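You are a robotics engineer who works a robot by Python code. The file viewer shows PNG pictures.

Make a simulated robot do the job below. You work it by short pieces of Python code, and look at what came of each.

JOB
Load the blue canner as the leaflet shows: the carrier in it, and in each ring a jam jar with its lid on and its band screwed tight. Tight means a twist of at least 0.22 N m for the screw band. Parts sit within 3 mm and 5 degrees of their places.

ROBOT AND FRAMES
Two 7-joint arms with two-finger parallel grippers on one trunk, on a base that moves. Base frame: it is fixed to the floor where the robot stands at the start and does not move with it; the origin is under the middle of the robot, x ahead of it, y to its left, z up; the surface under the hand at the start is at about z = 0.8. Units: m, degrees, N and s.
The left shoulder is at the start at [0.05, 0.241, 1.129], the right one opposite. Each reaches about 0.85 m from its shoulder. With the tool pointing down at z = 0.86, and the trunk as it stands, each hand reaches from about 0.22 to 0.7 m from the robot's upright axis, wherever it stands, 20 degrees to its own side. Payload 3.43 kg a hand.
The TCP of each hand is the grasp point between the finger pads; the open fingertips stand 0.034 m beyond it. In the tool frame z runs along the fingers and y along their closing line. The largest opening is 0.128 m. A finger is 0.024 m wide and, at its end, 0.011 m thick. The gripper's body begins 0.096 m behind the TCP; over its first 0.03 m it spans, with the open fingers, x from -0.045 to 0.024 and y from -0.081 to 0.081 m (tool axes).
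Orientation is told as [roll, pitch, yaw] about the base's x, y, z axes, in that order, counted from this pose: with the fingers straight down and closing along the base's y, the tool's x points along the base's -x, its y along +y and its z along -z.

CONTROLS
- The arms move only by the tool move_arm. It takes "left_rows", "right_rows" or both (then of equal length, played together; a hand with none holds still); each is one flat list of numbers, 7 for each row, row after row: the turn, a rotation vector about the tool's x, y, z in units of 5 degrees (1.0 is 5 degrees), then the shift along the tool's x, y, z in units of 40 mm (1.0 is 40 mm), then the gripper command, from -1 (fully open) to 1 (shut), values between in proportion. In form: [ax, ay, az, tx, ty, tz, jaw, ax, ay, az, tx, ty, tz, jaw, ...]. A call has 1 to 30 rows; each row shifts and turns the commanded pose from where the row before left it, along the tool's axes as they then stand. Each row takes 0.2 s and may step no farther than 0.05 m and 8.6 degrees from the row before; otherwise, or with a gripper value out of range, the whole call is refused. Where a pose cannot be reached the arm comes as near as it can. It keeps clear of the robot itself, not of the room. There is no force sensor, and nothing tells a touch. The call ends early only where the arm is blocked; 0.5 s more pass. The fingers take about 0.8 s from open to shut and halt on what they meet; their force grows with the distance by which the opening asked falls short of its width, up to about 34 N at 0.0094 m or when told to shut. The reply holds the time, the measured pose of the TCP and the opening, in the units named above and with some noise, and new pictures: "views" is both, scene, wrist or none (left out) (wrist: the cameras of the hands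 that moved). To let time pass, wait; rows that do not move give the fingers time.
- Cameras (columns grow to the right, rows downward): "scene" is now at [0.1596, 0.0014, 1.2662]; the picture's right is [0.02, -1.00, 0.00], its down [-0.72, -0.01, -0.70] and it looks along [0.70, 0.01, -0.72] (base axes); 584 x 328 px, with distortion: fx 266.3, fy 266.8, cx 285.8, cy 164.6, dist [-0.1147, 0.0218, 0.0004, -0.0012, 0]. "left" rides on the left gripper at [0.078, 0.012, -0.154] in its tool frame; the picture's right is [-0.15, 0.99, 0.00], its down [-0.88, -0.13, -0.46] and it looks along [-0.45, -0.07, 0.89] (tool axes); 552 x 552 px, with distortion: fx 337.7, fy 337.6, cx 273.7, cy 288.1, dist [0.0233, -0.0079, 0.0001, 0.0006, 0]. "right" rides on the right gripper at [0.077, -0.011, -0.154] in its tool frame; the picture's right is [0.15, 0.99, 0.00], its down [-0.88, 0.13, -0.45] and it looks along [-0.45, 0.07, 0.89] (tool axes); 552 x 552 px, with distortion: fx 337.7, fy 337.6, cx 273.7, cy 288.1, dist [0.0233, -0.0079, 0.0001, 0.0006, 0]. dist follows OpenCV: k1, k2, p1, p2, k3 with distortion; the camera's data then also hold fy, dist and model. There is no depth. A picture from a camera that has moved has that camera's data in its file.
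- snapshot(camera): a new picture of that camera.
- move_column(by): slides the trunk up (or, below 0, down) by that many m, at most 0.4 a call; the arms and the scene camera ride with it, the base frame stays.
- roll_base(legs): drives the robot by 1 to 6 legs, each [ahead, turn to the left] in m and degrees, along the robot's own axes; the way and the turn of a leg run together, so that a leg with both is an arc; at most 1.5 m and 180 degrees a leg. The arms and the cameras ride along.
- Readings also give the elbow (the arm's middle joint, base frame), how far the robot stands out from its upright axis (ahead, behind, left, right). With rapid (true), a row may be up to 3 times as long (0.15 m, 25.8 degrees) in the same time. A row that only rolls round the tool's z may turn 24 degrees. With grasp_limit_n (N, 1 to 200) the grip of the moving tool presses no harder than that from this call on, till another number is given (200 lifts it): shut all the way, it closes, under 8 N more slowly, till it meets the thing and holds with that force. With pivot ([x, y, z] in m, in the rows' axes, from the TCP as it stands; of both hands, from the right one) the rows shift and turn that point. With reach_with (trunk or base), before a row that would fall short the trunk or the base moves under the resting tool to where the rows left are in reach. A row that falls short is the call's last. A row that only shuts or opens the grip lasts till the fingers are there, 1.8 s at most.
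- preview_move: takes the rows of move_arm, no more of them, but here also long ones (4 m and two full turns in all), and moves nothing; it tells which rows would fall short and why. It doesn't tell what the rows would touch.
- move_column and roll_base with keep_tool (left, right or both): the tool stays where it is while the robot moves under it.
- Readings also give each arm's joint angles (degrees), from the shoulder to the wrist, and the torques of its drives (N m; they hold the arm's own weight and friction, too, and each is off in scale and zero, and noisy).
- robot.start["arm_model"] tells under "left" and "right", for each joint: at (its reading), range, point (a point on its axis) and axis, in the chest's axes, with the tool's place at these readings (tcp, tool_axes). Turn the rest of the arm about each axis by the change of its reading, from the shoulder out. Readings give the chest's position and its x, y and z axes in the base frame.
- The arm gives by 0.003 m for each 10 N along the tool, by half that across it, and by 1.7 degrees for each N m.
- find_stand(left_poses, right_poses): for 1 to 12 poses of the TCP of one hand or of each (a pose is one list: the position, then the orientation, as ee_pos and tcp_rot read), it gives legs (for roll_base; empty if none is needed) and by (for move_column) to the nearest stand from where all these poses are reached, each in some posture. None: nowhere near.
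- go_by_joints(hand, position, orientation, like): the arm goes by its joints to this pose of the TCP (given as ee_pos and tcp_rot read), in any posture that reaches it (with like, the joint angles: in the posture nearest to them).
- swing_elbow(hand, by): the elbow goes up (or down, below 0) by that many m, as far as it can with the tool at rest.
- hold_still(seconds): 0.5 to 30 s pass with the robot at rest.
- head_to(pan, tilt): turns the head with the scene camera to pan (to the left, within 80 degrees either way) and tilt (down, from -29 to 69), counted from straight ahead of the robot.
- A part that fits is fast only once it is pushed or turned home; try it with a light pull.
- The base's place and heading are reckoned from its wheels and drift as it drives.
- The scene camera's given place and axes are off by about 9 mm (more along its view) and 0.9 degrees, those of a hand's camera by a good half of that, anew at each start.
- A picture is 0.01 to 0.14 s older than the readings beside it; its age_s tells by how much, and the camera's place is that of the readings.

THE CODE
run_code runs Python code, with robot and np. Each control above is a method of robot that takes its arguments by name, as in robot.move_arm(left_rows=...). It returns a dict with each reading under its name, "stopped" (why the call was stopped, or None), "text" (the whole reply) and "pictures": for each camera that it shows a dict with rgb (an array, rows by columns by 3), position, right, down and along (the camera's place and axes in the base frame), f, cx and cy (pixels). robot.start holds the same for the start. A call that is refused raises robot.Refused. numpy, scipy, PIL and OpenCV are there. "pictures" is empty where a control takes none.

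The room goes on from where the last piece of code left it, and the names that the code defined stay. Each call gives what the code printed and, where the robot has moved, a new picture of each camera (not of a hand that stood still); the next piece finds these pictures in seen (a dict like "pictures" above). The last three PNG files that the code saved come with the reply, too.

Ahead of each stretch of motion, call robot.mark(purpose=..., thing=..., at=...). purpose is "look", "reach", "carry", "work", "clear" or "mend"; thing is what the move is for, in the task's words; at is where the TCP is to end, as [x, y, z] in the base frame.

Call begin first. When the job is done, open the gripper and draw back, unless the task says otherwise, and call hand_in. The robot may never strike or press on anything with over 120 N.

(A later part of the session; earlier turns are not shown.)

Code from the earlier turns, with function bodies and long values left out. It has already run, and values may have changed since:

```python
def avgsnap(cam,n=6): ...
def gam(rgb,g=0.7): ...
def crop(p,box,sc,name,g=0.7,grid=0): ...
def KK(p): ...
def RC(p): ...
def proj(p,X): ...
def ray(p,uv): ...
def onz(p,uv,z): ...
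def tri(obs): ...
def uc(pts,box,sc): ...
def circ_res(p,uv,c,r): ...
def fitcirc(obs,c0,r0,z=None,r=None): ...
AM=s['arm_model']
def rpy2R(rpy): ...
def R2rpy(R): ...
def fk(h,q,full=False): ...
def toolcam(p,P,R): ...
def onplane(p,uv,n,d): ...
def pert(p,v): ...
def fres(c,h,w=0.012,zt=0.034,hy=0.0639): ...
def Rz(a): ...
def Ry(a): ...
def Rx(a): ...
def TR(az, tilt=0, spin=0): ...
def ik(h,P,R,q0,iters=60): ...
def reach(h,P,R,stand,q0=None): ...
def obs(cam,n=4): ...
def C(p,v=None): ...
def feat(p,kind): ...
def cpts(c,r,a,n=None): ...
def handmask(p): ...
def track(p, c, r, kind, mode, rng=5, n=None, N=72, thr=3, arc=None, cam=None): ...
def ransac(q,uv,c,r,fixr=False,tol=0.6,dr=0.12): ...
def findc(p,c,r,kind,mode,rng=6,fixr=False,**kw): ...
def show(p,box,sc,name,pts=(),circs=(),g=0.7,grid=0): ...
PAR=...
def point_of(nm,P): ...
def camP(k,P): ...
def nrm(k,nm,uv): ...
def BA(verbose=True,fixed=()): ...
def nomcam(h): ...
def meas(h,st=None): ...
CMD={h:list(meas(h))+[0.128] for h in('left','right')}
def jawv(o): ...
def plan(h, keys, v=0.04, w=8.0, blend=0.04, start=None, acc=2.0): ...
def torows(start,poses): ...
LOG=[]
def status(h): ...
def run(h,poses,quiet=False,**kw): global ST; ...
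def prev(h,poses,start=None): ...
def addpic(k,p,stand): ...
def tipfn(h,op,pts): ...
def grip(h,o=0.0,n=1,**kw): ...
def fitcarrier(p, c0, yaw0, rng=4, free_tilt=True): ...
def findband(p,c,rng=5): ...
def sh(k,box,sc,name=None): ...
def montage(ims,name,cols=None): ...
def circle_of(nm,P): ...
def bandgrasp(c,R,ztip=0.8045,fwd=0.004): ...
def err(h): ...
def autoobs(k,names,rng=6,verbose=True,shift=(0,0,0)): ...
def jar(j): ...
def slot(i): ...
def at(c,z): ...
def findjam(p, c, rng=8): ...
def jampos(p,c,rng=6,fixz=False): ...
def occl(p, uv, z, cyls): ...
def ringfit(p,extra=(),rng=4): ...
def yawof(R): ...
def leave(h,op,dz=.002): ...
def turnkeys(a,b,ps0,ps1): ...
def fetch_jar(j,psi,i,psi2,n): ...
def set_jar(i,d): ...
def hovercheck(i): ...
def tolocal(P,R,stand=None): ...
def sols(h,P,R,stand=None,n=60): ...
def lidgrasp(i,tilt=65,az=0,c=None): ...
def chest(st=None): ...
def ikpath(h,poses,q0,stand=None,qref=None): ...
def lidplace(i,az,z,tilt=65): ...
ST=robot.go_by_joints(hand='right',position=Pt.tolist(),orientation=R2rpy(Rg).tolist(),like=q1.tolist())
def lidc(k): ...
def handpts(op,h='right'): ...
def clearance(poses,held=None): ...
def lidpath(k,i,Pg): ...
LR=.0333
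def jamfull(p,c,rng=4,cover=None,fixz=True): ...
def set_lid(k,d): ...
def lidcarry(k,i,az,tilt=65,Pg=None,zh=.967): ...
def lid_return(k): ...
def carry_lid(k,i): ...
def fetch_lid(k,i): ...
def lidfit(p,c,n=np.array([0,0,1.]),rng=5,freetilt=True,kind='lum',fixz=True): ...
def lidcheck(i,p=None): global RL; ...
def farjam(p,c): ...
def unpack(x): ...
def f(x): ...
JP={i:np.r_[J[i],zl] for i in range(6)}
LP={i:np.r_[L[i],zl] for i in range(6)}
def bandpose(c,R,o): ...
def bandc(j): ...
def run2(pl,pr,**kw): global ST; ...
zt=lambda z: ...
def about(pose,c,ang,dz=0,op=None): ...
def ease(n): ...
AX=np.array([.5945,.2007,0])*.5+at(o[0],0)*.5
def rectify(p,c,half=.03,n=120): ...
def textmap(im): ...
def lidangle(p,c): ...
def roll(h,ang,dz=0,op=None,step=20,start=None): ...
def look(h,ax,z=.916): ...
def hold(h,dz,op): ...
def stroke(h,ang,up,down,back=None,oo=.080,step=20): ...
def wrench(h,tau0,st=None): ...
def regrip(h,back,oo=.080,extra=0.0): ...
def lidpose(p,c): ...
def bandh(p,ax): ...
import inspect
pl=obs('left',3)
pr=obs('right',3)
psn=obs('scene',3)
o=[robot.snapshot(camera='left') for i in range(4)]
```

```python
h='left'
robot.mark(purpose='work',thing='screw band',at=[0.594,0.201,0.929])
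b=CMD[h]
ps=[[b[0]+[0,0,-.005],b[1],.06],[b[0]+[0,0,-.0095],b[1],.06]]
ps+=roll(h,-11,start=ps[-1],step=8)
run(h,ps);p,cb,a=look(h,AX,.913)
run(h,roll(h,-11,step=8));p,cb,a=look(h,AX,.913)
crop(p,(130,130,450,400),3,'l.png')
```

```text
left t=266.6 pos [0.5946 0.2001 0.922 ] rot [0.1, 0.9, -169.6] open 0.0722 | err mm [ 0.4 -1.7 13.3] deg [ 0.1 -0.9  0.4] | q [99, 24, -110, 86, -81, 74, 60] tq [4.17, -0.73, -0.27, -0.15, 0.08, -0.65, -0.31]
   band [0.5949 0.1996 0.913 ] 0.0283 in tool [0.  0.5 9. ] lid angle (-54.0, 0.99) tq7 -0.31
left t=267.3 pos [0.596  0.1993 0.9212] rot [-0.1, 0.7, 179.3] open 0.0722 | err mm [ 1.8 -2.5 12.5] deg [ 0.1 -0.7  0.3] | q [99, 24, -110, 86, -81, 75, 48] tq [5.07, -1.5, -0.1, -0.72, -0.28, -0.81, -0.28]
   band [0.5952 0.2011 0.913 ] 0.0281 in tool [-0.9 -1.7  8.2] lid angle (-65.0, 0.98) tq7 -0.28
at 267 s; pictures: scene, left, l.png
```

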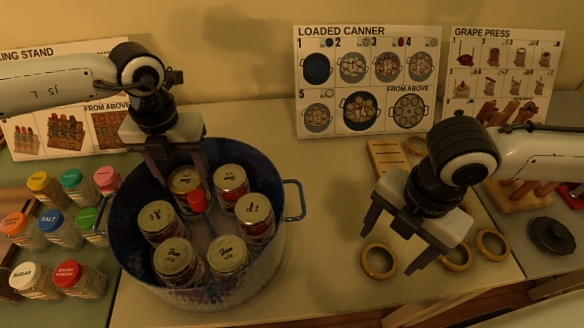

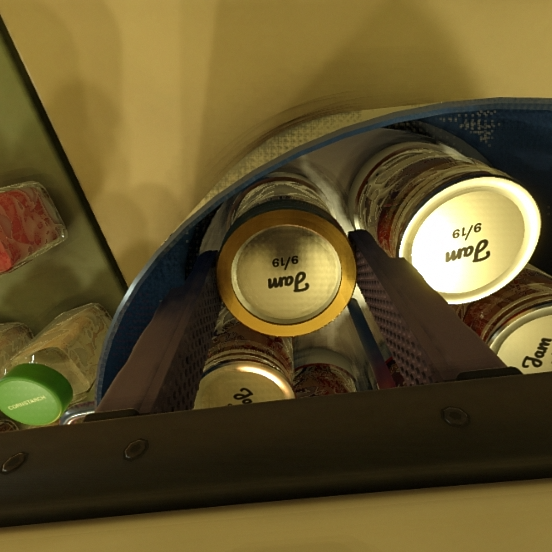

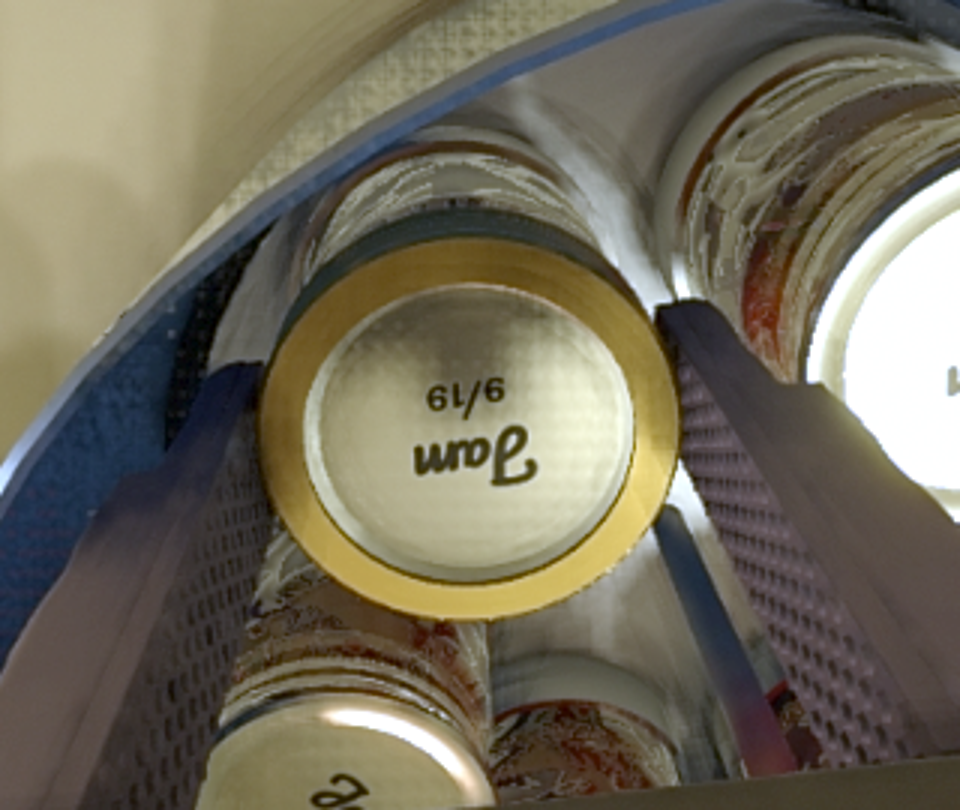

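```python
print(slot(0),[np.round(np.linalg.norm(JP[i][:2]-[PAR['rimx'],PAR['rimy']]),4) for i in range(6)])
b=CMD[h];up=meas(h)[0][2]-b[0][2]-.001
ps=[[b[0]+[0,0,up*.5],b[1],.06],[b[0]+[0,0,up],b[1],.06],[b[0]+[0,0,up],b[1],.079]]
c=np.array([.5948,.2018,0])
ps+=plan(h,[(at(c,.953),TR(29,0,180),.079)],v=.012,w=8,start=ps[-1],acc=1.5)
ps+=[[ps[-1][0],ps[-1][1],.057]]
print(clearance(ps),len(ps))
robot.mark(purpose='work',thing='screw band',at=[0.594,0.201,0.947])
run(h,ps);p,cb,a=look(h,AX,.913)
crop(p,(130,130,450,400),3,'l.png')
```

```text
[0.5944 0.1991 0.8328] [np.float64(0.0959), np.float64(0.091), np.float64(0.0925), np.float64(0.0928), np.float64(0.0937), np.float64(0.0942)]
{'wall': 0.0038, 'knob': 0.0458, 'handle': 0.1317} 10
left t=270.1 pos [0.5946 0.2009 0.9545] rot [-0.1, 0.1, -151.3] open 0.0566 | err mm [-0.2 -0.9  1.5] deg [ 0.1 -0.  -0.3] | q [104, 25, -110, 87, -76, 77, 77] tq [14.41, 0.64, 5.36, -1.72, -0.1, -0.11, -0.08]
   band [0.5951 0.2005 0.913 ] 0.0282 in tool [ 0.2  0.7 41.5] lid angle (-65.5, 0.97) tq7 -0.08
at 270 s; pictures: scene, left, l.png
```

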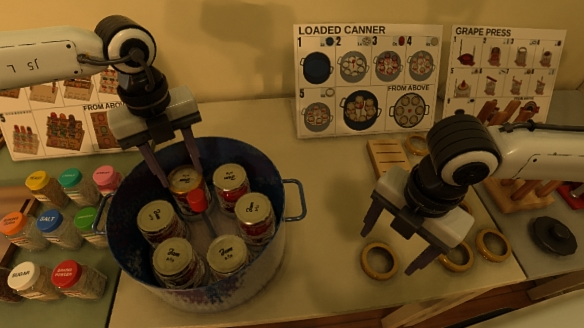

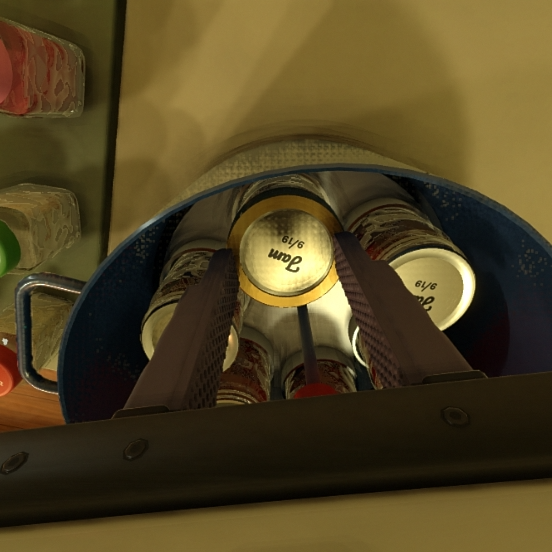

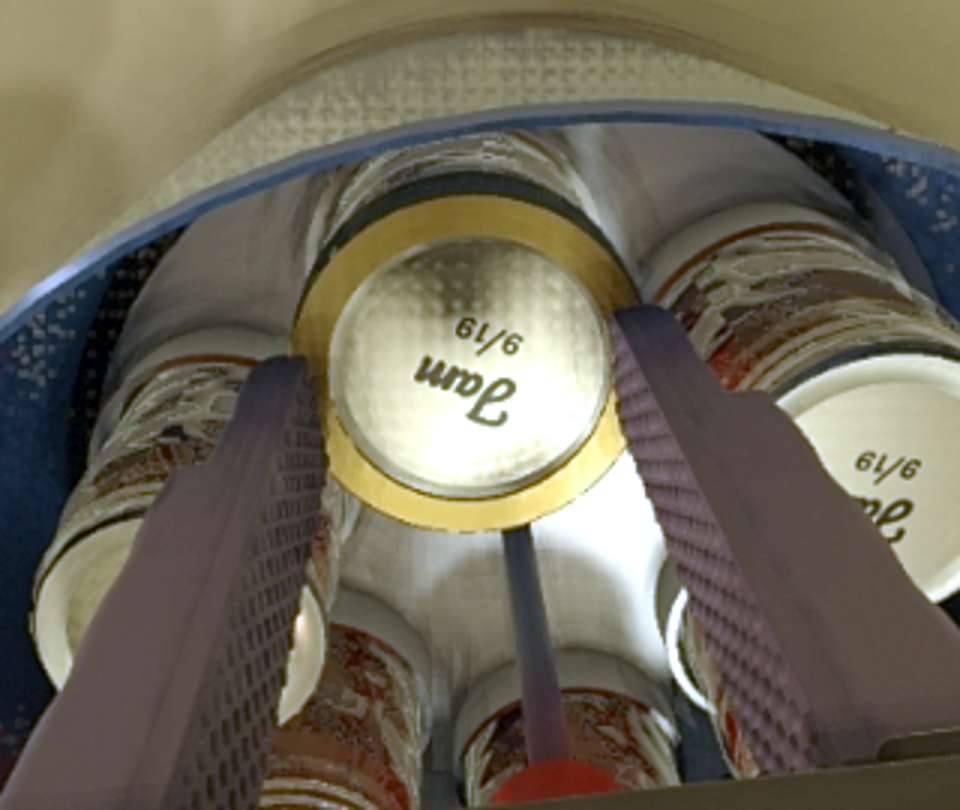

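```python
b=CMD[h]
ps=[[at(b[0],z),b[1],.057] for z in(.947,.940,.932,.9265)]
run(h,ps);p,cb,a=look(h,AX,.913)
e=err(h)[2]
if .015<e<.026:
    run(h,roll(h,-15,step=8));p,cb,a=look(h,AX,.913)
    run(h,roll(h,-15,step=8));p,cb,a=look(h,AX,.913)
crop(p,(130,130,450,400),3,'l.png')
```

```text
left t=271.1 pos [0.5944 0.2001 0.9478] rot [0.0, 0.5, -151.3] open 0.0566 | err mm [-0.4 -1.7 21.3] deg [ 0.2 -0.4 -0.3] | q [103, 24, -110, 86, -77, 76, 77] tq [-0.31, -3.07, -2.56, -0.1, -0.49, -2.29, -0.1]
   band [0.5949 0.2001 0.913 ] 0.0282 in tool [ 0.1  0.2 34.8] lid angle (-65.0, 0.98) tq7 -0.1
left t=272.1 pos [0.5945 0.1995 0.9471] rot [0.1, 0.3, -165.1] open 0.0566 | err mm [-0.3 -2.3 20.6] deg [-0.  -0.3  0.9] | q [102, 24, -109, 86, -78, 77, 63] tq [-1.15, -2.88, -3.1, 1.03, -0.25, -1.81, -0.5]
   band [0.5954 0.2    0.913 ] 0.0282 in tool [ 0.8 -0.3 34.1] lid angle (-78.0, 0.99) tq7 -0.5
left t=273.0 pos [0.5945 0.1992 0.9471] rot [0.0, 0.5, 179.8] open 0.0566 | err mm [-0.3 -2.6 20.6] deg [-0.  -0.5  0.8] | q [102, 24, -110, 86, -78, 76, 48] tq [-1.14, -2.74, -3.15, 0.19, -0.17, -1.75, -0.41]
   band [0.596  0.1996 0.913 ] 0.0283 in tool [ 1.2 -0.4 34.1] lid angle (-92.0, 0.99) tq7 -0.41
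at 273 s; pictures: scene, left, l.png
```

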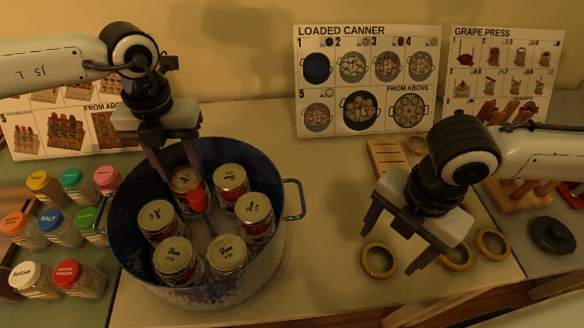

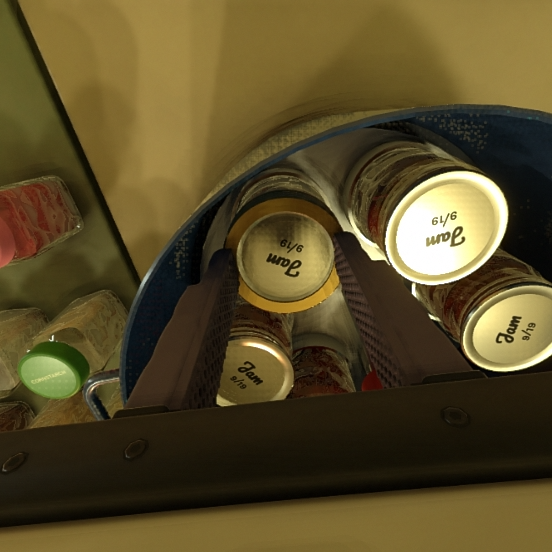

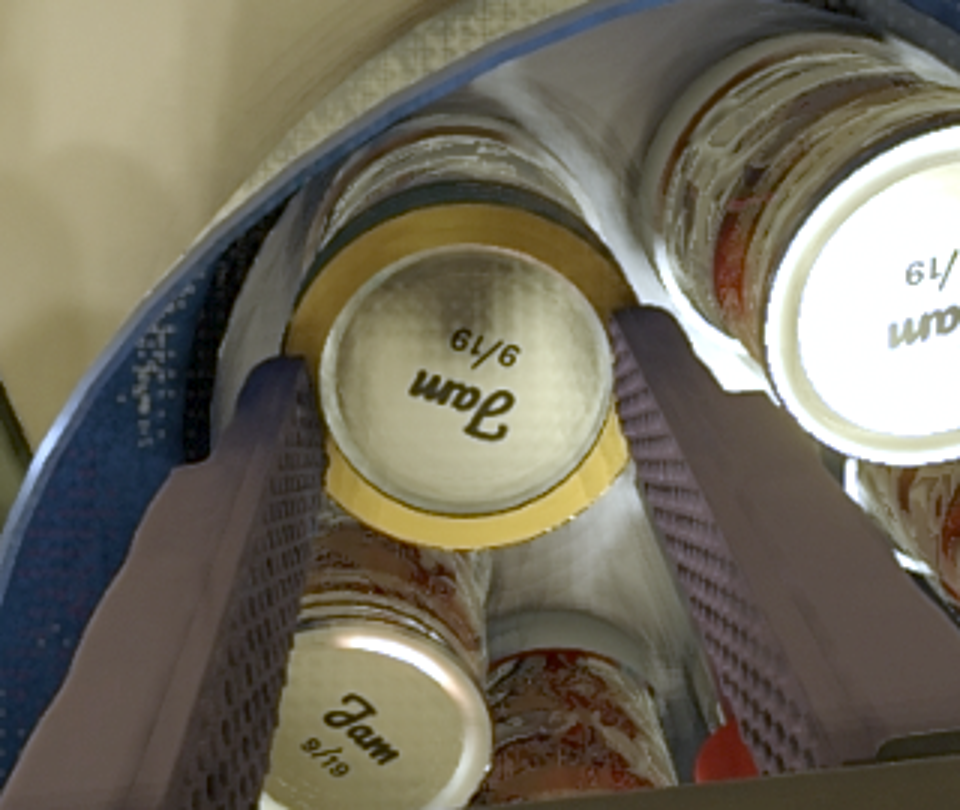

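```python
pr=obs('right',4);o=findband(pr,bandc('1'),8);P,R=meas('right')
print(o[0],o[1],'in tool',np.round(R.T@(o[0]-P)*1000,1),'cmd',CMD['right'][0],err('right'))
print(bandgrasp(o[0],TR(130)))
q0=np.array(ST['right_joint angles'])
# reach over the whole roll range at each slot
for i,ps0 in((1,129),(2,189),(3,249),(4,129),(5,189)):
    path=plan('right',[(at(CMD['right'][0],1.03),TR(130)),(at(JP[i],1.03),TR(ps0)),(at(JP[i],.94),TR(ps0))])
    Q,e=ikpath('right',path,q0)
    a=[[at(JP[i],.94),TR(x),.06] for x in np.arange(ps0,271,10)];Qa,ea=ikpath('right',a,Q[-1])
    a=[[at(JP[i],.94),TR(x),.06] for x in np.arange(ps0,-71,-10)];Qb,eb=ikpath('right',a,Q[-1])
    print(i,Q[-1].round(),round(e,4),'|',Qa[-1].round(),round(ea,4),'|',Qb[-1].round(),round(eb,4))
show(pr,(180,140,380,330),4,'r.png',pts=[o[2]])
```

```text
[ 0.4507 -0.1893  0.816 ] 0.0283 in tool [ 4.6 -1.2 86. ] cmd [ 0.45   -0.1874  0.9   ] [-0.0034  0.0007  0.002 ]
[ 0.4507 -0.1893  0.8385]
1 [ 88. -20. -91.  55.  88. -89. -43.] 0.0 | [ 102.  -16. -110.   67.  108.  -73. -172.] 0.0608 | [ 86. -20. -89.  55.  86. -90. 146.] 0.0
2 [ 86. -10. -90.  85.  87. -90. -84.] 0.0 | [  87.  -10.  -91.   85.   88.  -89. -164.] 0.0001 | [ 80. -10. -84.  85.  79. -97. 166.] 0.0001
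3 [  83.    7.  -87.  106.   84.  -94. -140.] 0.0 | [  84.    7.  -87.  106.   84.  -93. -160.] 0.0001 | [  65.    3.  -70.  106.   69. -113.  165.] 0.0001
4 [ 85.  16. -88.  99.  86. -91. -36.] 0.0 | [ 100.   18. -105.  100.   97.  -77. -172.] 0.0414 | [ 81.  16. -83.  99.  82. -96. 153.] 0.0001
5 [  85.    4.  -86.   71.   85.  -92. -112.] 0.0 | [ 101.   17. -108.   82.   97.  -77. -172.] 0.1615 | [ 79.   3. -77.  71.  75. -98. 137.] 0.0001
at 273 s; pictures: r.png
```

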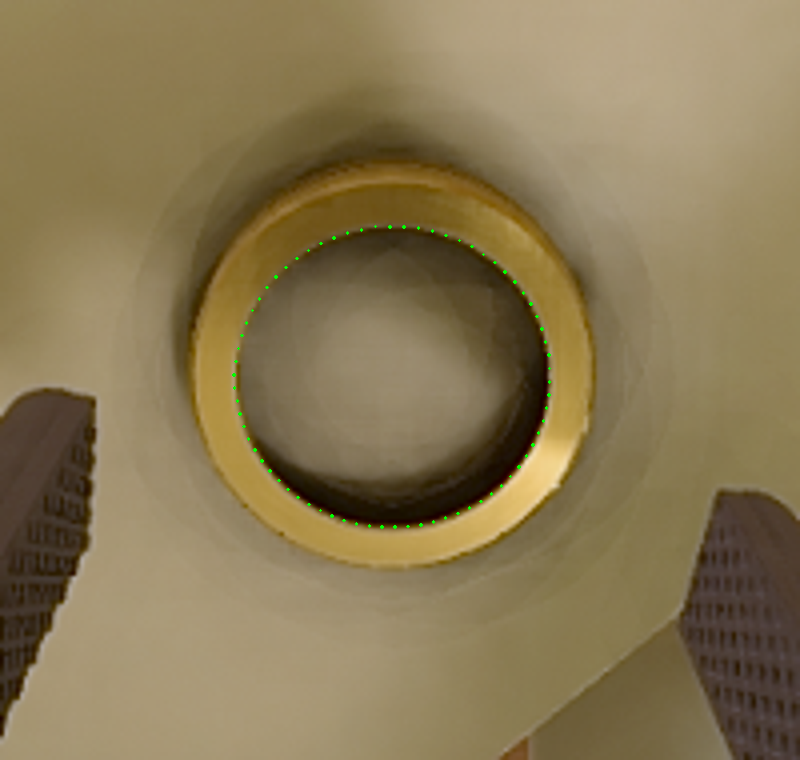

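```python
h='left';b=CMD[h]
pk=np.array([.43,.50,1.08])
ps=[[at(b[0],z),b[1],.057] for z in(.934,.946)]
ps+=plan(h,[(at(b[0],1.04),b[1],.057),(pk,TR(10,0,180),.10)],start=ps[-1],blend=.03)
print(clearance(ps),len(ps));prev(h,ps)
robot.mark(purpose='clear',thing='screw band',at=pk.tolist())
run(h,ps)
h='right';g=np.array([.4530,-.1897,.8375])
robot.mark(purpose='reach',thing='screw band',at=g.tolist())
run(h,plan(h,[(at(g,.86),TR(130),.086),(g,TR(130),.086)],v=.025,blend=.01))
pr=obs('right',3);o=findband(pr,bandc('1'),8);P,R=meas('right')
print(o[0],o[1],'in tool',np.round(R.T@(o[0]-P)*1000,1))
```

```text
{'wall': 0.0084, 'knob': 0.0524, 'handle': 0.1411} 15
15 rows: every row is in reach
left t=276.7 pos [0.4294 0.4991 1.0802] rot [0.1, -0.1, -170.5] open 0.1026 | err mm [-0.6 -0.9  0.2] deg [-0.1  0.1 -0.5] | q [123, 78, -106, 102, -79, 105, 24] tq [8.0, -5.7, 4.99, -1.52, 0.04, -0.06, -0.08]
right t=278.3 pos [ 0.4514 -0.1903  0.8388] rot [0.2, 0.0, 130.0] open 0.0885 | err mm [-1.6 -0.6  1.3] deg [-0.1  0.2 -0. ] | q [66, 66, -93, 135, 66, -80, -49] tq [6.9, 2.57, 4.65, 2.97, 0.11, -0.07, -0.08]
[ 0.4506 -0.1902  0.816 ] 0.0283 in tool [-0.6  0.5 22.8]
at 278 s; pictures: scene, right, left
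```

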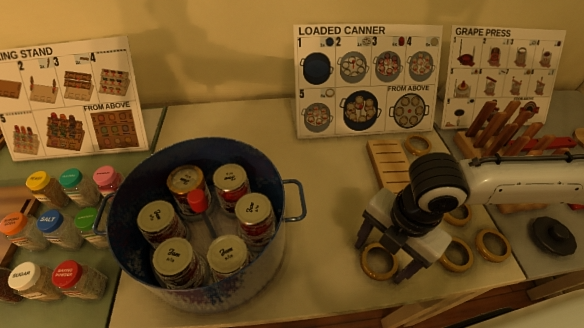

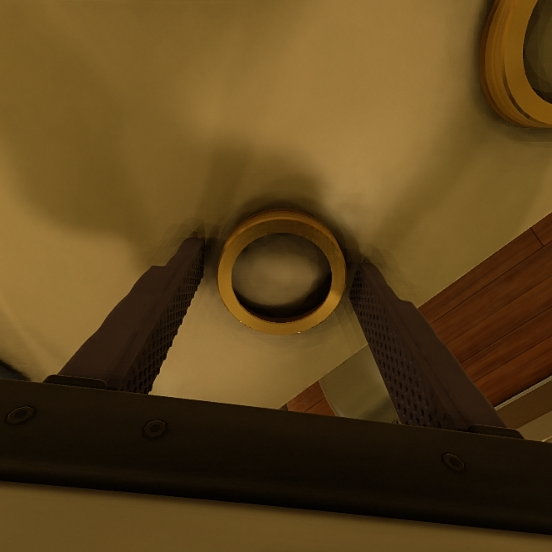

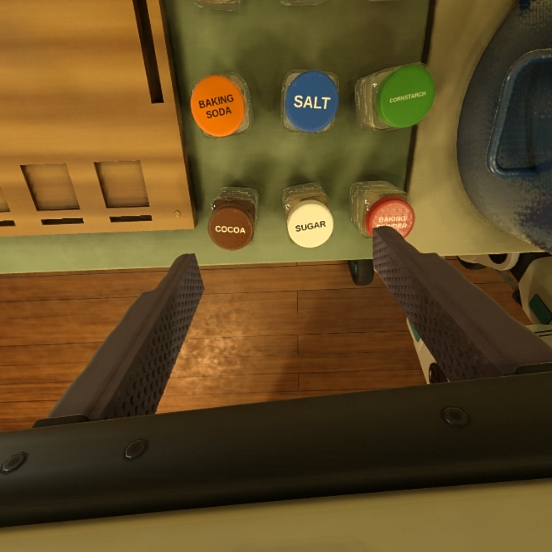

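```python
h='right'
grip(h,.06,grasp_limit_n=200)
pr=obs('right',3);o=findband(pr,bandc('1'),8);P,R=meas('right');OFF=R.T@(o[0]-P);print('in tool',np.round(OFF*1000,1))
i=1;R1=TR(129);hv=at(LP[i],.968)
ps=plan(h,[(at(CMD[h][0],.90),R1),(np.array([.462,-.12,1.03]),R1),(at(LP[i],1.035),R1),(hv,R1)],blend=.035)
held=np.array([[.0367*np.cos(a),.0367*np.sin(a),z] for a in np.linspace(0,6.28,24) for z in(.023,.038)])
print(clearance(ps,held),len(ps));prev(h,ps)
robot.mark(purpose='carry',thing='screw band',at=at(JP[i],.94).tolist())
run(h,ps)
p=obs(h,4);P,R=meas(h);o=findband(p,P+R@OFF,6);print(o[0],o[1],'in tool',np.round(R.T@(o[0]-P)*1000,1))
show(p,(150,130,420,400),3.6,'r.png',pts=[o[2]],circs=[(LP[i],LR),(JP[i],.0296)])
```

```text
right t=279.1 pos [ 0.4513 -0.1903  0.8389] rot [0.2, 0.0, 130.0] open 0.0725 | err mm [-1.7 -0.6  1.4] deg [-0.1  0.2 -0. ] | q [66, 66, -93, 135, 66, -80, -49] tq [6.61, 1.95, 4.51, 2.66, 0.02, 0.03, -0.08]
in tool [-0.6 -0.7 22.9]
{'wall': 0.0177, 'knob': 0.0262, 'handle': 0.038} 18
18 rows: right hand would fall short: row 16 (row 16: the arm would meet the robot's body; short by 0.014 m and 0.0 degrees; no clear posture reaches the last pose from here; it does with the base 0.1 m ahead and 0.0 to the left; it does with the tool turned by [9.0, -12.0, 0.0] degrees about the base axes; with reach_with the robot looks for a place from which the rows are in reach)
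right t=282.8 pos [0.5069 0.2309 1.0222] rot [-0.1, 0.0, 129.1] open 0.0725 | err mm [-3.2 -8.1 54.2] deg [ 0.1 -0.1  0.1] | q [95, -18, -83, 59, 91, -97, -42] tq [10.54, 0.58, 5.33, 0.68, -0.01, 0.18, -0.04]
[0.5053 0.2325 0.9993] 0.0288 in tool [-2.2  0.3 22.9]
at 283 s; pictures: scene, right, r.png
```

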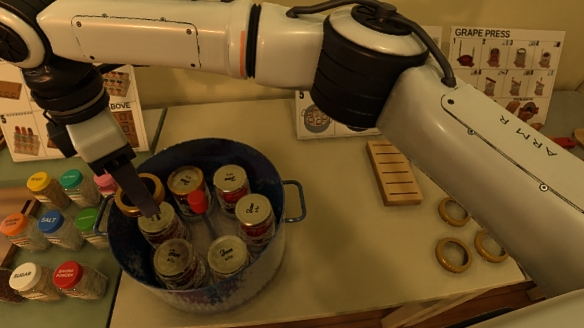

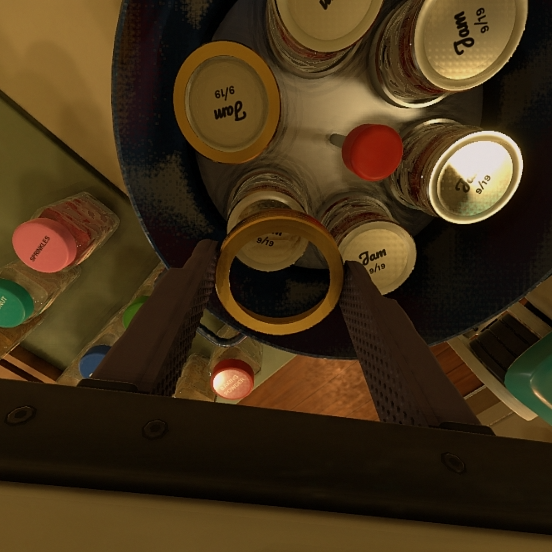

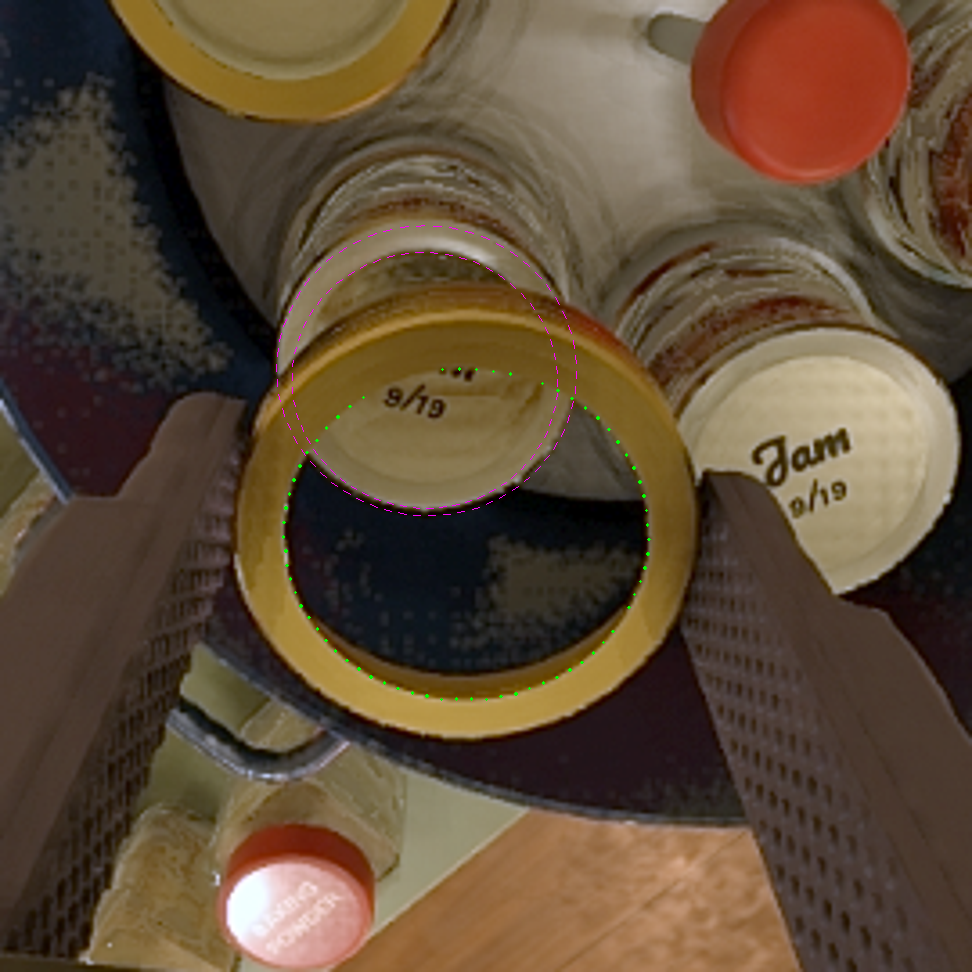

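```python
print(ST['text'])
def pz(P,R): return list(map(float,P))+[float(x) for x in R2rpy(R)] if 'R2rpy' in globals() else None
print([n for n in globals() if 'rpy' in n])
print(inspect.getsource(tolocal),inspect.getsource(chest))
q0=np.array(ST['right_joint angles'])
for hd in(10.2,18,22,26):
    stand=(0.117,0,hd,1.194);out=[]
    for nm,P,ps_ in[('s1',at(JP[1],.93),129),('s1hi',at(JP[1],1.03),129),('s2',at(JP[2],.93),129),('s5',at(JP[5],.93),129),('b2',at(bandc('2'),.838),129),('b2hi',at(bandc('2'),.95),129),('b3',at(bandc('3'),.838),129),('b4',at(bandc('4'),.838),129),('b5',at(bandc('5'),.838),129)]:
        path=plan('right',[(P,TR(ps_))],start=[*meas('right'),.06]);Q,e=ikpath('right',path,q0,stand);out.append('%s %s %.3f'%(nm,Q[-1].round().astype(int).tolist(),e))
    print(hd,*out,sep='\n  ')
```

```text
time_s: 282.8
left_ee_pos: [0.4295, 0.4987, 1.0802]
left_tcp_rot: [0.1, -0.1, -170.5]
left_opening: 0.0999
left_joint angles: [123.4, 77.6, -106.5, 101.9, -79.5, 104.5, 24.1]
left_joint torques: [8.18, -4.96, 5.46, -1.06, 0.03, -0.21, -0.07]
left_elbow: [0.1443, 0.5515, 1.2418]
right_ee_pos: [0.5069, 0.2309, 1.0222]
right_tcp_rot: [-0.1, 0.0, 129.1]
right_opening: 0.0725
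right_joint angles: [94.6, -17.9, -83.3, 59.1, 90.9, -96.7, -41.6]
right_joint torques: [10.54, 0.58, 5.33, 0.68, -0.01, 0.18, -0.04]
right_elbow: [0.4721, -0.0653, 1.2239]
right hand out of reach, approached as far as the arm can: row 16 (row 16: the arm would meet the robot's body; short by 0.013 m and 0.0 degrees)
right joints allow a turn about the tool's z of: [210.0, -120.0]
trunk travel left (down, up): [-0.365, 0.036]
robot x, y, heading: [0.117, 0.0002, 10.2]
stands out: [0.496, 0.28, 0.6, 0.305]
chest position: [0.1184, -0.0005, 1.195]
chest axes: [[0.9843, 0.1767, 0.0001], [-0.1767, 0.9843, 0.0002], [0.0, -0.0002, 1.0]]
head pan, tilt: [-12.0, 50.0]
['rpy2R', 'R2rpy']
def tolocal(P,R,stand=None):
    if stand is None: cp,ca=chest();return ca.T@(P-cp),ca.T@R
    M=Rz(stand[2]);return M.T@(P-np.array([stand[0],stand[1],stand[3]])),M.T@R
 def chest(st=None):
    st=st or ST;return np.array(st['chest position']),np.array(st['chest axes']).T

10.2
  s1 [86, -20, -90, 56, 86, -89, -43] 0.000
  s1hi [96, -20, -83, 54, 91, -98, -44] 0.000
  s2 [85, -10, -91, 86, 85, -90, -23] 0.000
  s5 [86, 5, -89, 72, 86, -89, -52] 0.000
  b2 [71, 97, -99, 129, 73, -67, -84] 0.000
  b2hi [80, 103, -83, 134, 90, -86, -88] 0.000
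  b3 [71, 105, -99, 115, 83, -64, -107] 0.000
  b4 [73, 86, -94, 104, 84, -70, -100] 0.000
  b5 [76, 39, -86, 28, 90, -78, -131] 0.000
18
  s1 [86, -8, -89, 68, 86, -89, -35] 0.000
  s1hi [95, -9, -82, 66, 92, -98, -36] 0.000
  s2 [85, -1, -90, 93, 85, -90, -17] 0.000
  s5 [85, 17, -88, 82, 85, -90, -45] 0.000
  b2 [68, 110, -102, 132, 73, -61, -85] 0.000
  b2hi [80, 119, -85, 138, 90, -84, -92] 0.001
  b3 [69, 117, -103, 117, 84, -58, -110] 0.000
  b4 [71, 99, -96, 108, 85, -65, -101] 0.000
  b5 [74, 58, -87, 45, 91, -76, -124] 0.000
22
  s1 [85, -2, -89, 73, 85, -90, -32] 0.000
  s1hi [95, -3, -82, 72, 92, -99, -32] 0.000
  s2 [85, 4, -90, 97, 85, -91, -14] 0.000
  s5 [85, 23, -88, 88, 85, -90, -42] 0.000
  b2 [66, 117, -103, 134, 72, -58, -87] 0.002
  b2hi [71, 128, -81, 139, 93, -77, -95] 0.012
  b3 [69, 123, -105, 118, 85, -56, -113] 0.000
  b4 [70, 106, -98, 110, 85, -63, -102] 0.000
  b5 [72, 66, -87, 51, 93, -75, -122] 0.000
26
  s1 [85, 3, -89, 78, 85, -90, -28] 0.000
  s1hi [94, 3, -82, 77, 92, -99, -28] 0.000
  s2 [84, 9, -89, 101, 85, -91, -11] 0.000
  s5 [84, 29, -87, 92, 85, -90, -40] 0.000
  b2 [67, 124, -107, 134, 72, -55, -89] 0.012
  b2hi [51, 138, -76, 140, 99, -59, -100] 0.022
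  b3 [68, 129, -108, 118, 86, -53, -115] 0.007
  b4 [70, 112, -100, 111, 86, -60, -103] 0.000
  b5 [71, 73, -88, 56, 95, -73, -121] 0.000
at 283 s; pictures: none, as the robot has not moved
```

```python
def prev(h,poses):
    for k in range(0,len(poses),30):
        if k: break
        t=robot.preview_move(**{h+'_rows':torows(CMD[h],poses[:30])})['text'];print(len(poses),'rows:',t)
        assert 'fall short' not in t
_run0=run
def run(h,poses,quiet=False,**kw):
    s=_run0(h,poses,quiet,**kw)
    if 'out of reach' in s['text']:
        CMD[h][:2]=meas(h);print(s['text']);raise RuntimeError('short')
    return s
# lids as seen before the turn
def lidsurvey(p,ids):
    out={}
    for j in ids:
        try:
            v,pts,r=lidfit(p,LP[j],freetilt=False,rng=7);out[j]=v[:3];print('  lid',j,v[:3].round(4),'d mm',((v[:3]-LP[j])*1000).round(1),'n',len(pts),'res',r)
        except Exception as e: print('  lid',j,'fail',e)
    return out
p0=p;L0=lidsurvey(p0,[3,4]);b0=findband(p0,at(JP[0],.913),7);print(b0[0],b0[1])
robot.mark(purpose='carry',thing='screw band',at=at(JP[1],.94).tolist())
ST=robot.roll_base(legs=[[0,6.3]],keep_tool='right');print(ST['text'])
for a in('left','right'): CMD[a][:2]=meas(a)
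p=obs('right',4);L1=lidsurvey(p,[3,4]);b1=findband(p,at(JP[0],.913),7);print(b1[0],b1[1])
```

```text
lid 3 [0.4384 0.0979 0.912 ] d mm [ 0.3 -0.5  0. ] n 99 res 0.76
  lid 4 [0.5243 0.058  0.912 ] d mm [ 0.7 -1.4  0. ] n 58 res 0.17
[0.5952 0.1986 0.913 ] 0.0284
time_s: 284.7
left_ee_pos: [0.3734, 0.5296, 1.0811]
left_tcp_rot: [0.2, 0.0, -163.6]
left_opening: 0.0999
left_joint angles: [123.0, 77.8, -105.7, 102.0, -79.5, 104.8, 24.7]
left_joint torques: [8.1, -4.75, 5.63, -1.09, 0.0, -0.2, -0.01]
left_elbow: [0.0849, 0.5525, 1.2348]
right_ee_pos: [0.5077, 0.2315, 1.0215]
right_tcp_rot: [0.0, 0.2, 129.2]
right_opening: 0.0725
right_joint angles: [94.6, -9.0, -83.9, 67.7, 92.1, -96.9, -35.8]
right_joint torques: [11.01, 0.49, 5.38, 0.61, -0.01, 0.02, -0.07]
right_elbow: [0.5062, -0.0692, 1.223]
trunk travel left (down, up): [-0.366, 0.035]
robot x, y, heading: [0.1247, 0.0002, 16.0]
stands out: [0.507, 0.28, 0.601, 0.299]
chest position: [0.1184, -0.001, 1.1946]
chest axes: [[0.9596, 0.2815, 0.0], [-0.2815, 0.9596, 0.0], [0.0, 0.0, 1.0]]
head pan, tilt: [-12.0, 50.0]
  lid 3 [0.4423 0.098  0.912 ] d mm [ 4.2 -0.3  0. ] n 88 res 0.4
  lid 4 [0.5266 0.0571 0.912 ] d mm [ 3.  -2.2  0. ] n 58 res 0.17
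[0.5973 0.1973 0.913 ] 0.0283
at 285 s; pictures: scene, left
```

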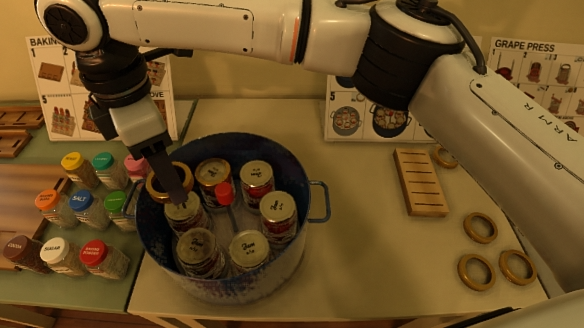

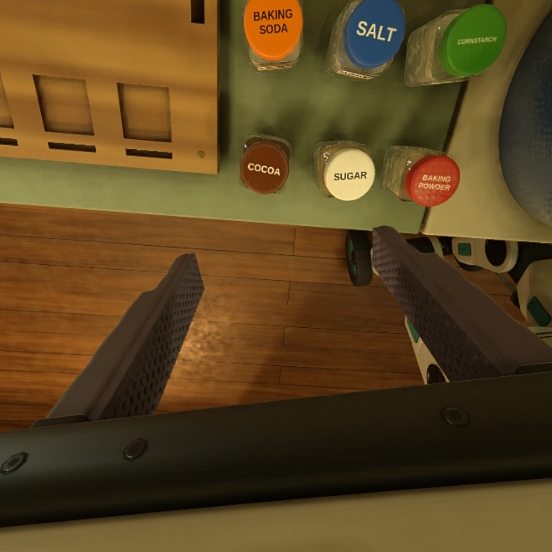

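```python
DR=np.array([.0025,-.001,0])
JP0={k:v.copy() for k,v in JP.items()};LP0={k:v.copy() for k,v in LP.items()}
for k in JP: JP[k]=JP0[k]+DR;LP[k]=LP0[k]+DR
h='right';i=1;R1=TR(129);hv=at(LP[i]-R1@OFF,.968)
ps=plan(h,[(at(hv,1.0),R1),(hv,R1)],v=.025,blend=.01);print(clearance(ps,held));prev(h,ps);run(h,ps)
def hover(h,i):
    p=obs(h,4);P,R=meas(h);o=findband(p,P+R@OFF,5);print('band',o[0],o[1],'in tool',np.round(R.T@(o[0]-P)*1000,1))
    v,pts,r=lidfit(p,LP[i],freetilt=False,rng=4);print('lid',v[:3].round(4),'vs map',((v[:3]-LP[i])*1000).round(1),'res',r,len(pts),'band-lid',((o[0]-v[:3])*1000).round(1))
    show(p,(170,150,400,380),4.2,'r.png',pts=[o[2],pts],circs=[(v[:3],LR)]);return p,o[0],v[:3]
p,cb,cl=hover(h,i)
```

```text
{'wall': 0.0192, 'knob': 0.0331, 'handle': 0.188}
5 rows: every row is in reach
right t=286.1 pos [0.511  0.236  0.9678] rot [0.0, 0.3, 129.4] open 0.0725 | err mm [-1.5 -1.1 -0.2] deg [-0.2 -0.2  0.4] | q [89, -10, -87, 66, 88, -93, -37] tq [11.34, -0.27, 5.55, 1.15, -0.04, 0.17, -0.06]
band [0.5106 0.2383 0.9449] 0.0288 in tool [-2.2 -1.1 22.9]
lid [0.5126 0.2378 0.912 ] vs map [-0.1 -0.2  0. ] res 0.35 70 band-lid [-2.   0.5 32.9]
at 286 s; pictures: scene, right, r.png
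```

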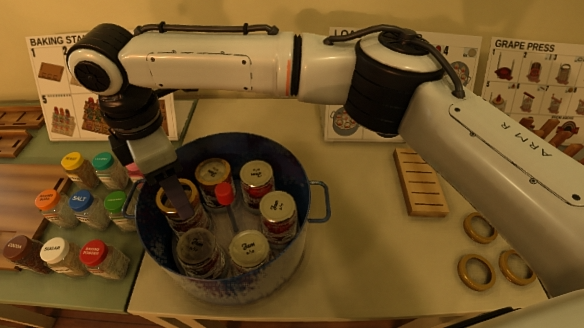

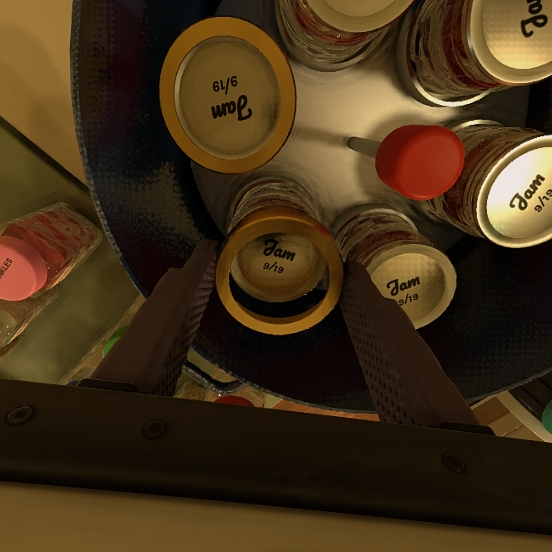

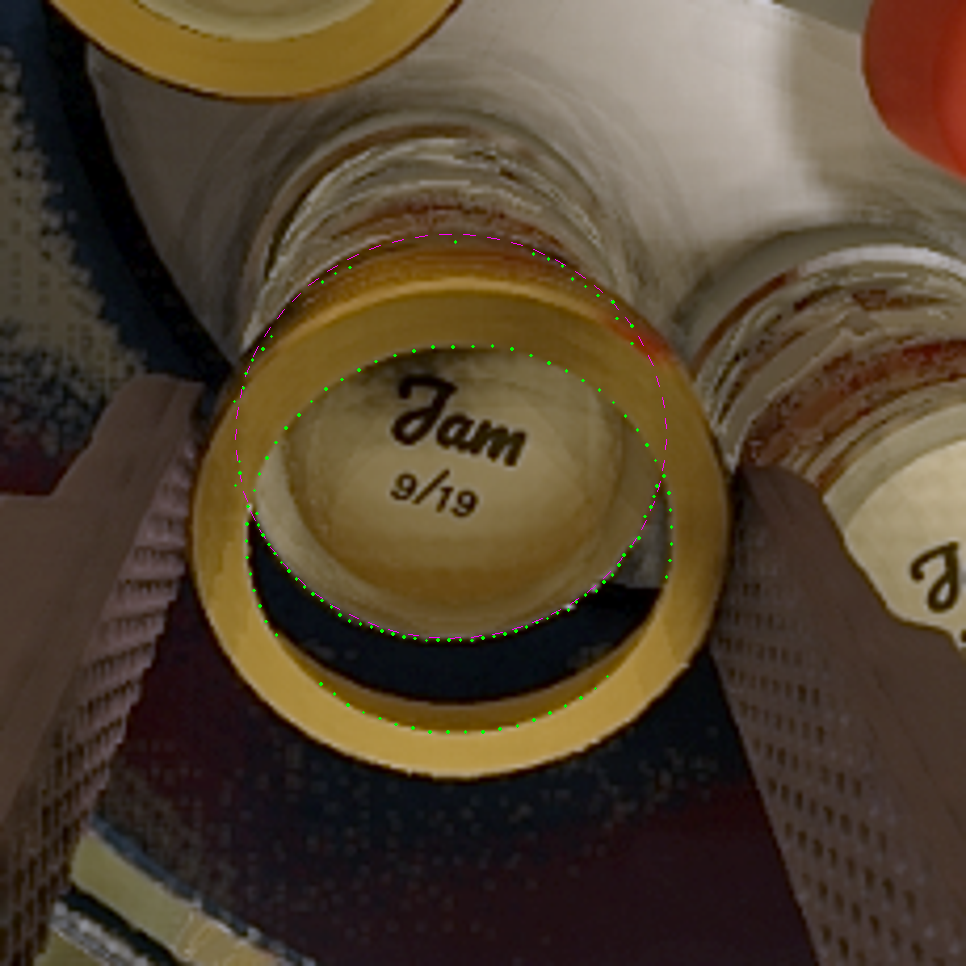

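```python
def incam(p,X): q=C(p);return np.array([q['right'],q['down'],q['along']])@(X-q['position'])
def fromcam(p,x): q=C(p);return q['position']+np.array([q['right'],q['down'],q['along']]).T@x
og=findband(pr,bandc('1'),8);BC=incam(pr,og[0]);cb=fromcam(p,BC);print(cb,'band-lid',((cb-cl)*1000).round(1),'cmd-band',((CMD[h][0]-cb)*1000).round(1))
oo=findc(pr,og[0],.0360,'band','in',rng=4,thr=3);print(oo[0],oo[1])
ct,a=lidpose(p,cl);print('lid by text',ct,a)
montage([show(x,(200,190,365,350),4,None,pts=[og[2],oo[2]]) for x in(pr,p)],'r.png')
```

```text
[0.511  0.2379 0.9448] band-lid [-1.5  0.2 32.8] cmd-band [ 1.4 -0.8 23.2]
[ 0.4516 -0.1896  0.816 ] 0.0371
lid by text [0.5138 0.2358 0.913 ] 56.0
at 286 s; pictures: r.png
```

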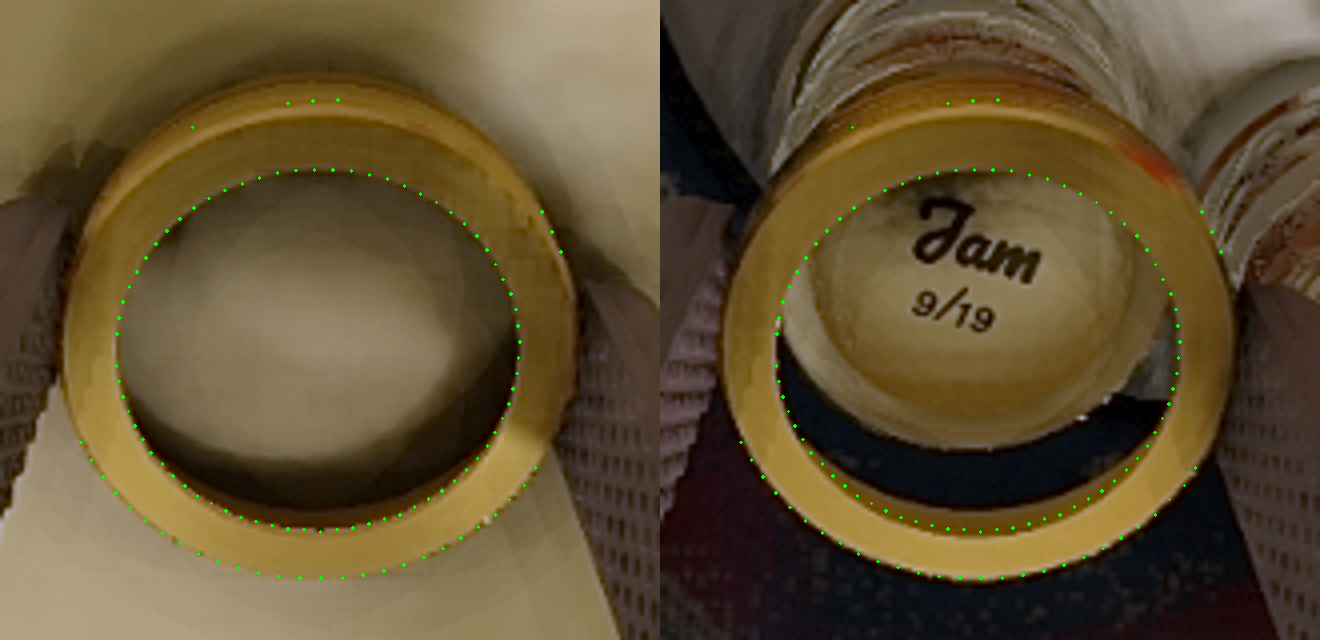

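```python
def setband(h,i,cb,cl,Rk):
    d=CMD[h][0]-cb;dj=JP[i]-LP[i]
    a=at(cl+.25*dj,.9255)+d;b=at(cl+.9*dj,.923)+d;c=at(cl+dj,.9175)+d
    ps=[[at(a,a[2]+z),Rk,.06] for z in(.014,.008,.004,.001,0)]
    run(h,ps);e0=err(h)
    if e0[2]>.0025: print('resting on something');return None
    run(h,[[b,Rk,.06],[(b+c)/2,Rk,.06],[c,Rk,.06]])
    return d
cb=(cb+np.array([.5106,.2383,.9449]))/2
d=setband(h,1,cb,cl,R1)
p,cb2,a=look(h,JP[1],.9177)
show(p,(170,150,400,380),4.2,'r.png')
```

```text
right t=287.3 pos [0.5134 0.2358 0.9475] rot [0.0, 0.3, 129.4] open 0.0725 | err mm [-0.6 -1.4 -1.1] deg [-0.2 -0.2  0.4] | q [88, -10, -88, 66, 87, -91, -37] tq [10.98, -1.58, 5.07, 0.84, -0.1, 0.16, -0.08]
right t=288.2 pos [0.5136 0.2371 0.9409] rot [0.1, 0.3, 129.2] open 0.0725 | err mm [ 0.4 -1.2  0.3] deg [-0.3 -0.1  0.2] | q [87, -10, -88, 66, 86, -91, -37] tq [11.8, -1.71, 5.18, 0.85, 0.12, -0.41, -0.07]
   band [0.5134 0.2396 0.9177] 0.0287 in tool [-2.2 -1.5 23.2] lid angle (56.5, 0.98) tq7 -0.07
at 288 s; pictures: scene, right, r.png
```

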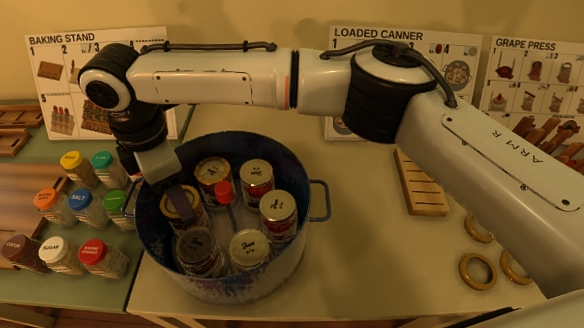

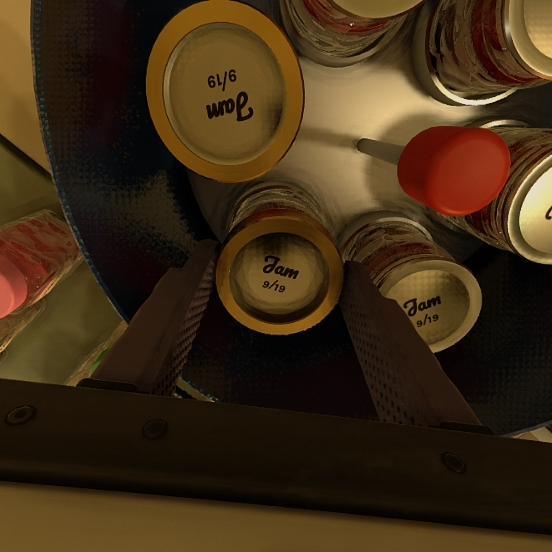

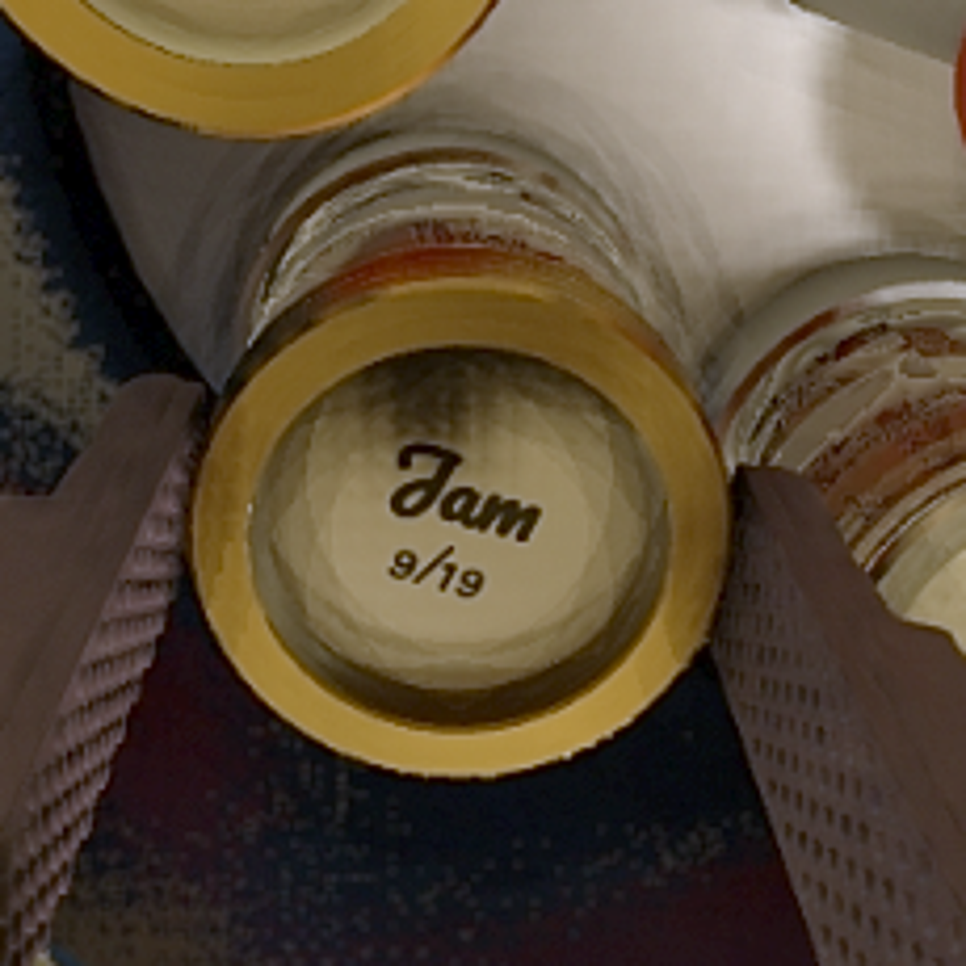

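```python
robot.mark(purpose='work',thing='screw band',at=at(JP[1],.94).tolist())
b=CMD[h];ps=[[b[0]+[-.0008,0,-.003],b[1],.06],[b[0]+[-.0008,0,-.0055],b[1],.06]];ps+=roll(h,-72,start=ps[-1])
print(clearance([[x[0],x[1],.080] for x in ps]));prev(h,ps);run(h,ps)
p,cb2,a=look(h,JP[1],.917);print(bandh(p,JP[1]));print('in cam',incam(p,cb2),BC)
show(p,(170,150,400,380),4.2,'r.png')
```

```text
{'wall': 0.0082, 'knob': 0.0433, 'handle': 0.1607}
7 rows: every row is in reach
right t=290.0 pos [0.511  0.2374 0.9403] rot [0.2, 0.0, 57.3] open 0.0725 | err mm [-1.4 -0.9  5.2] deg [0.1 0.2 0.3] | q [86, -10, -88, 66, 86, -91, 35] tq [8.69, -0.2, 2.79, 0.61, -0.46, -0.03, 0.01]
   band [0.5119 0.239  0.917 ] 0.0283 in tool [-1.8  0.1 23.3] lid angle (55.5, 0.99) tq7 0.01
along 4.04 across 1.40 mm, tan 0.48, z by size 0.9170, angle 56.0
in cam [ 0.0029 -0.0044  0.1904] [ 0.003  -0.0046  0.1914]
at 290 s; pictures: scene, right, r.png
```

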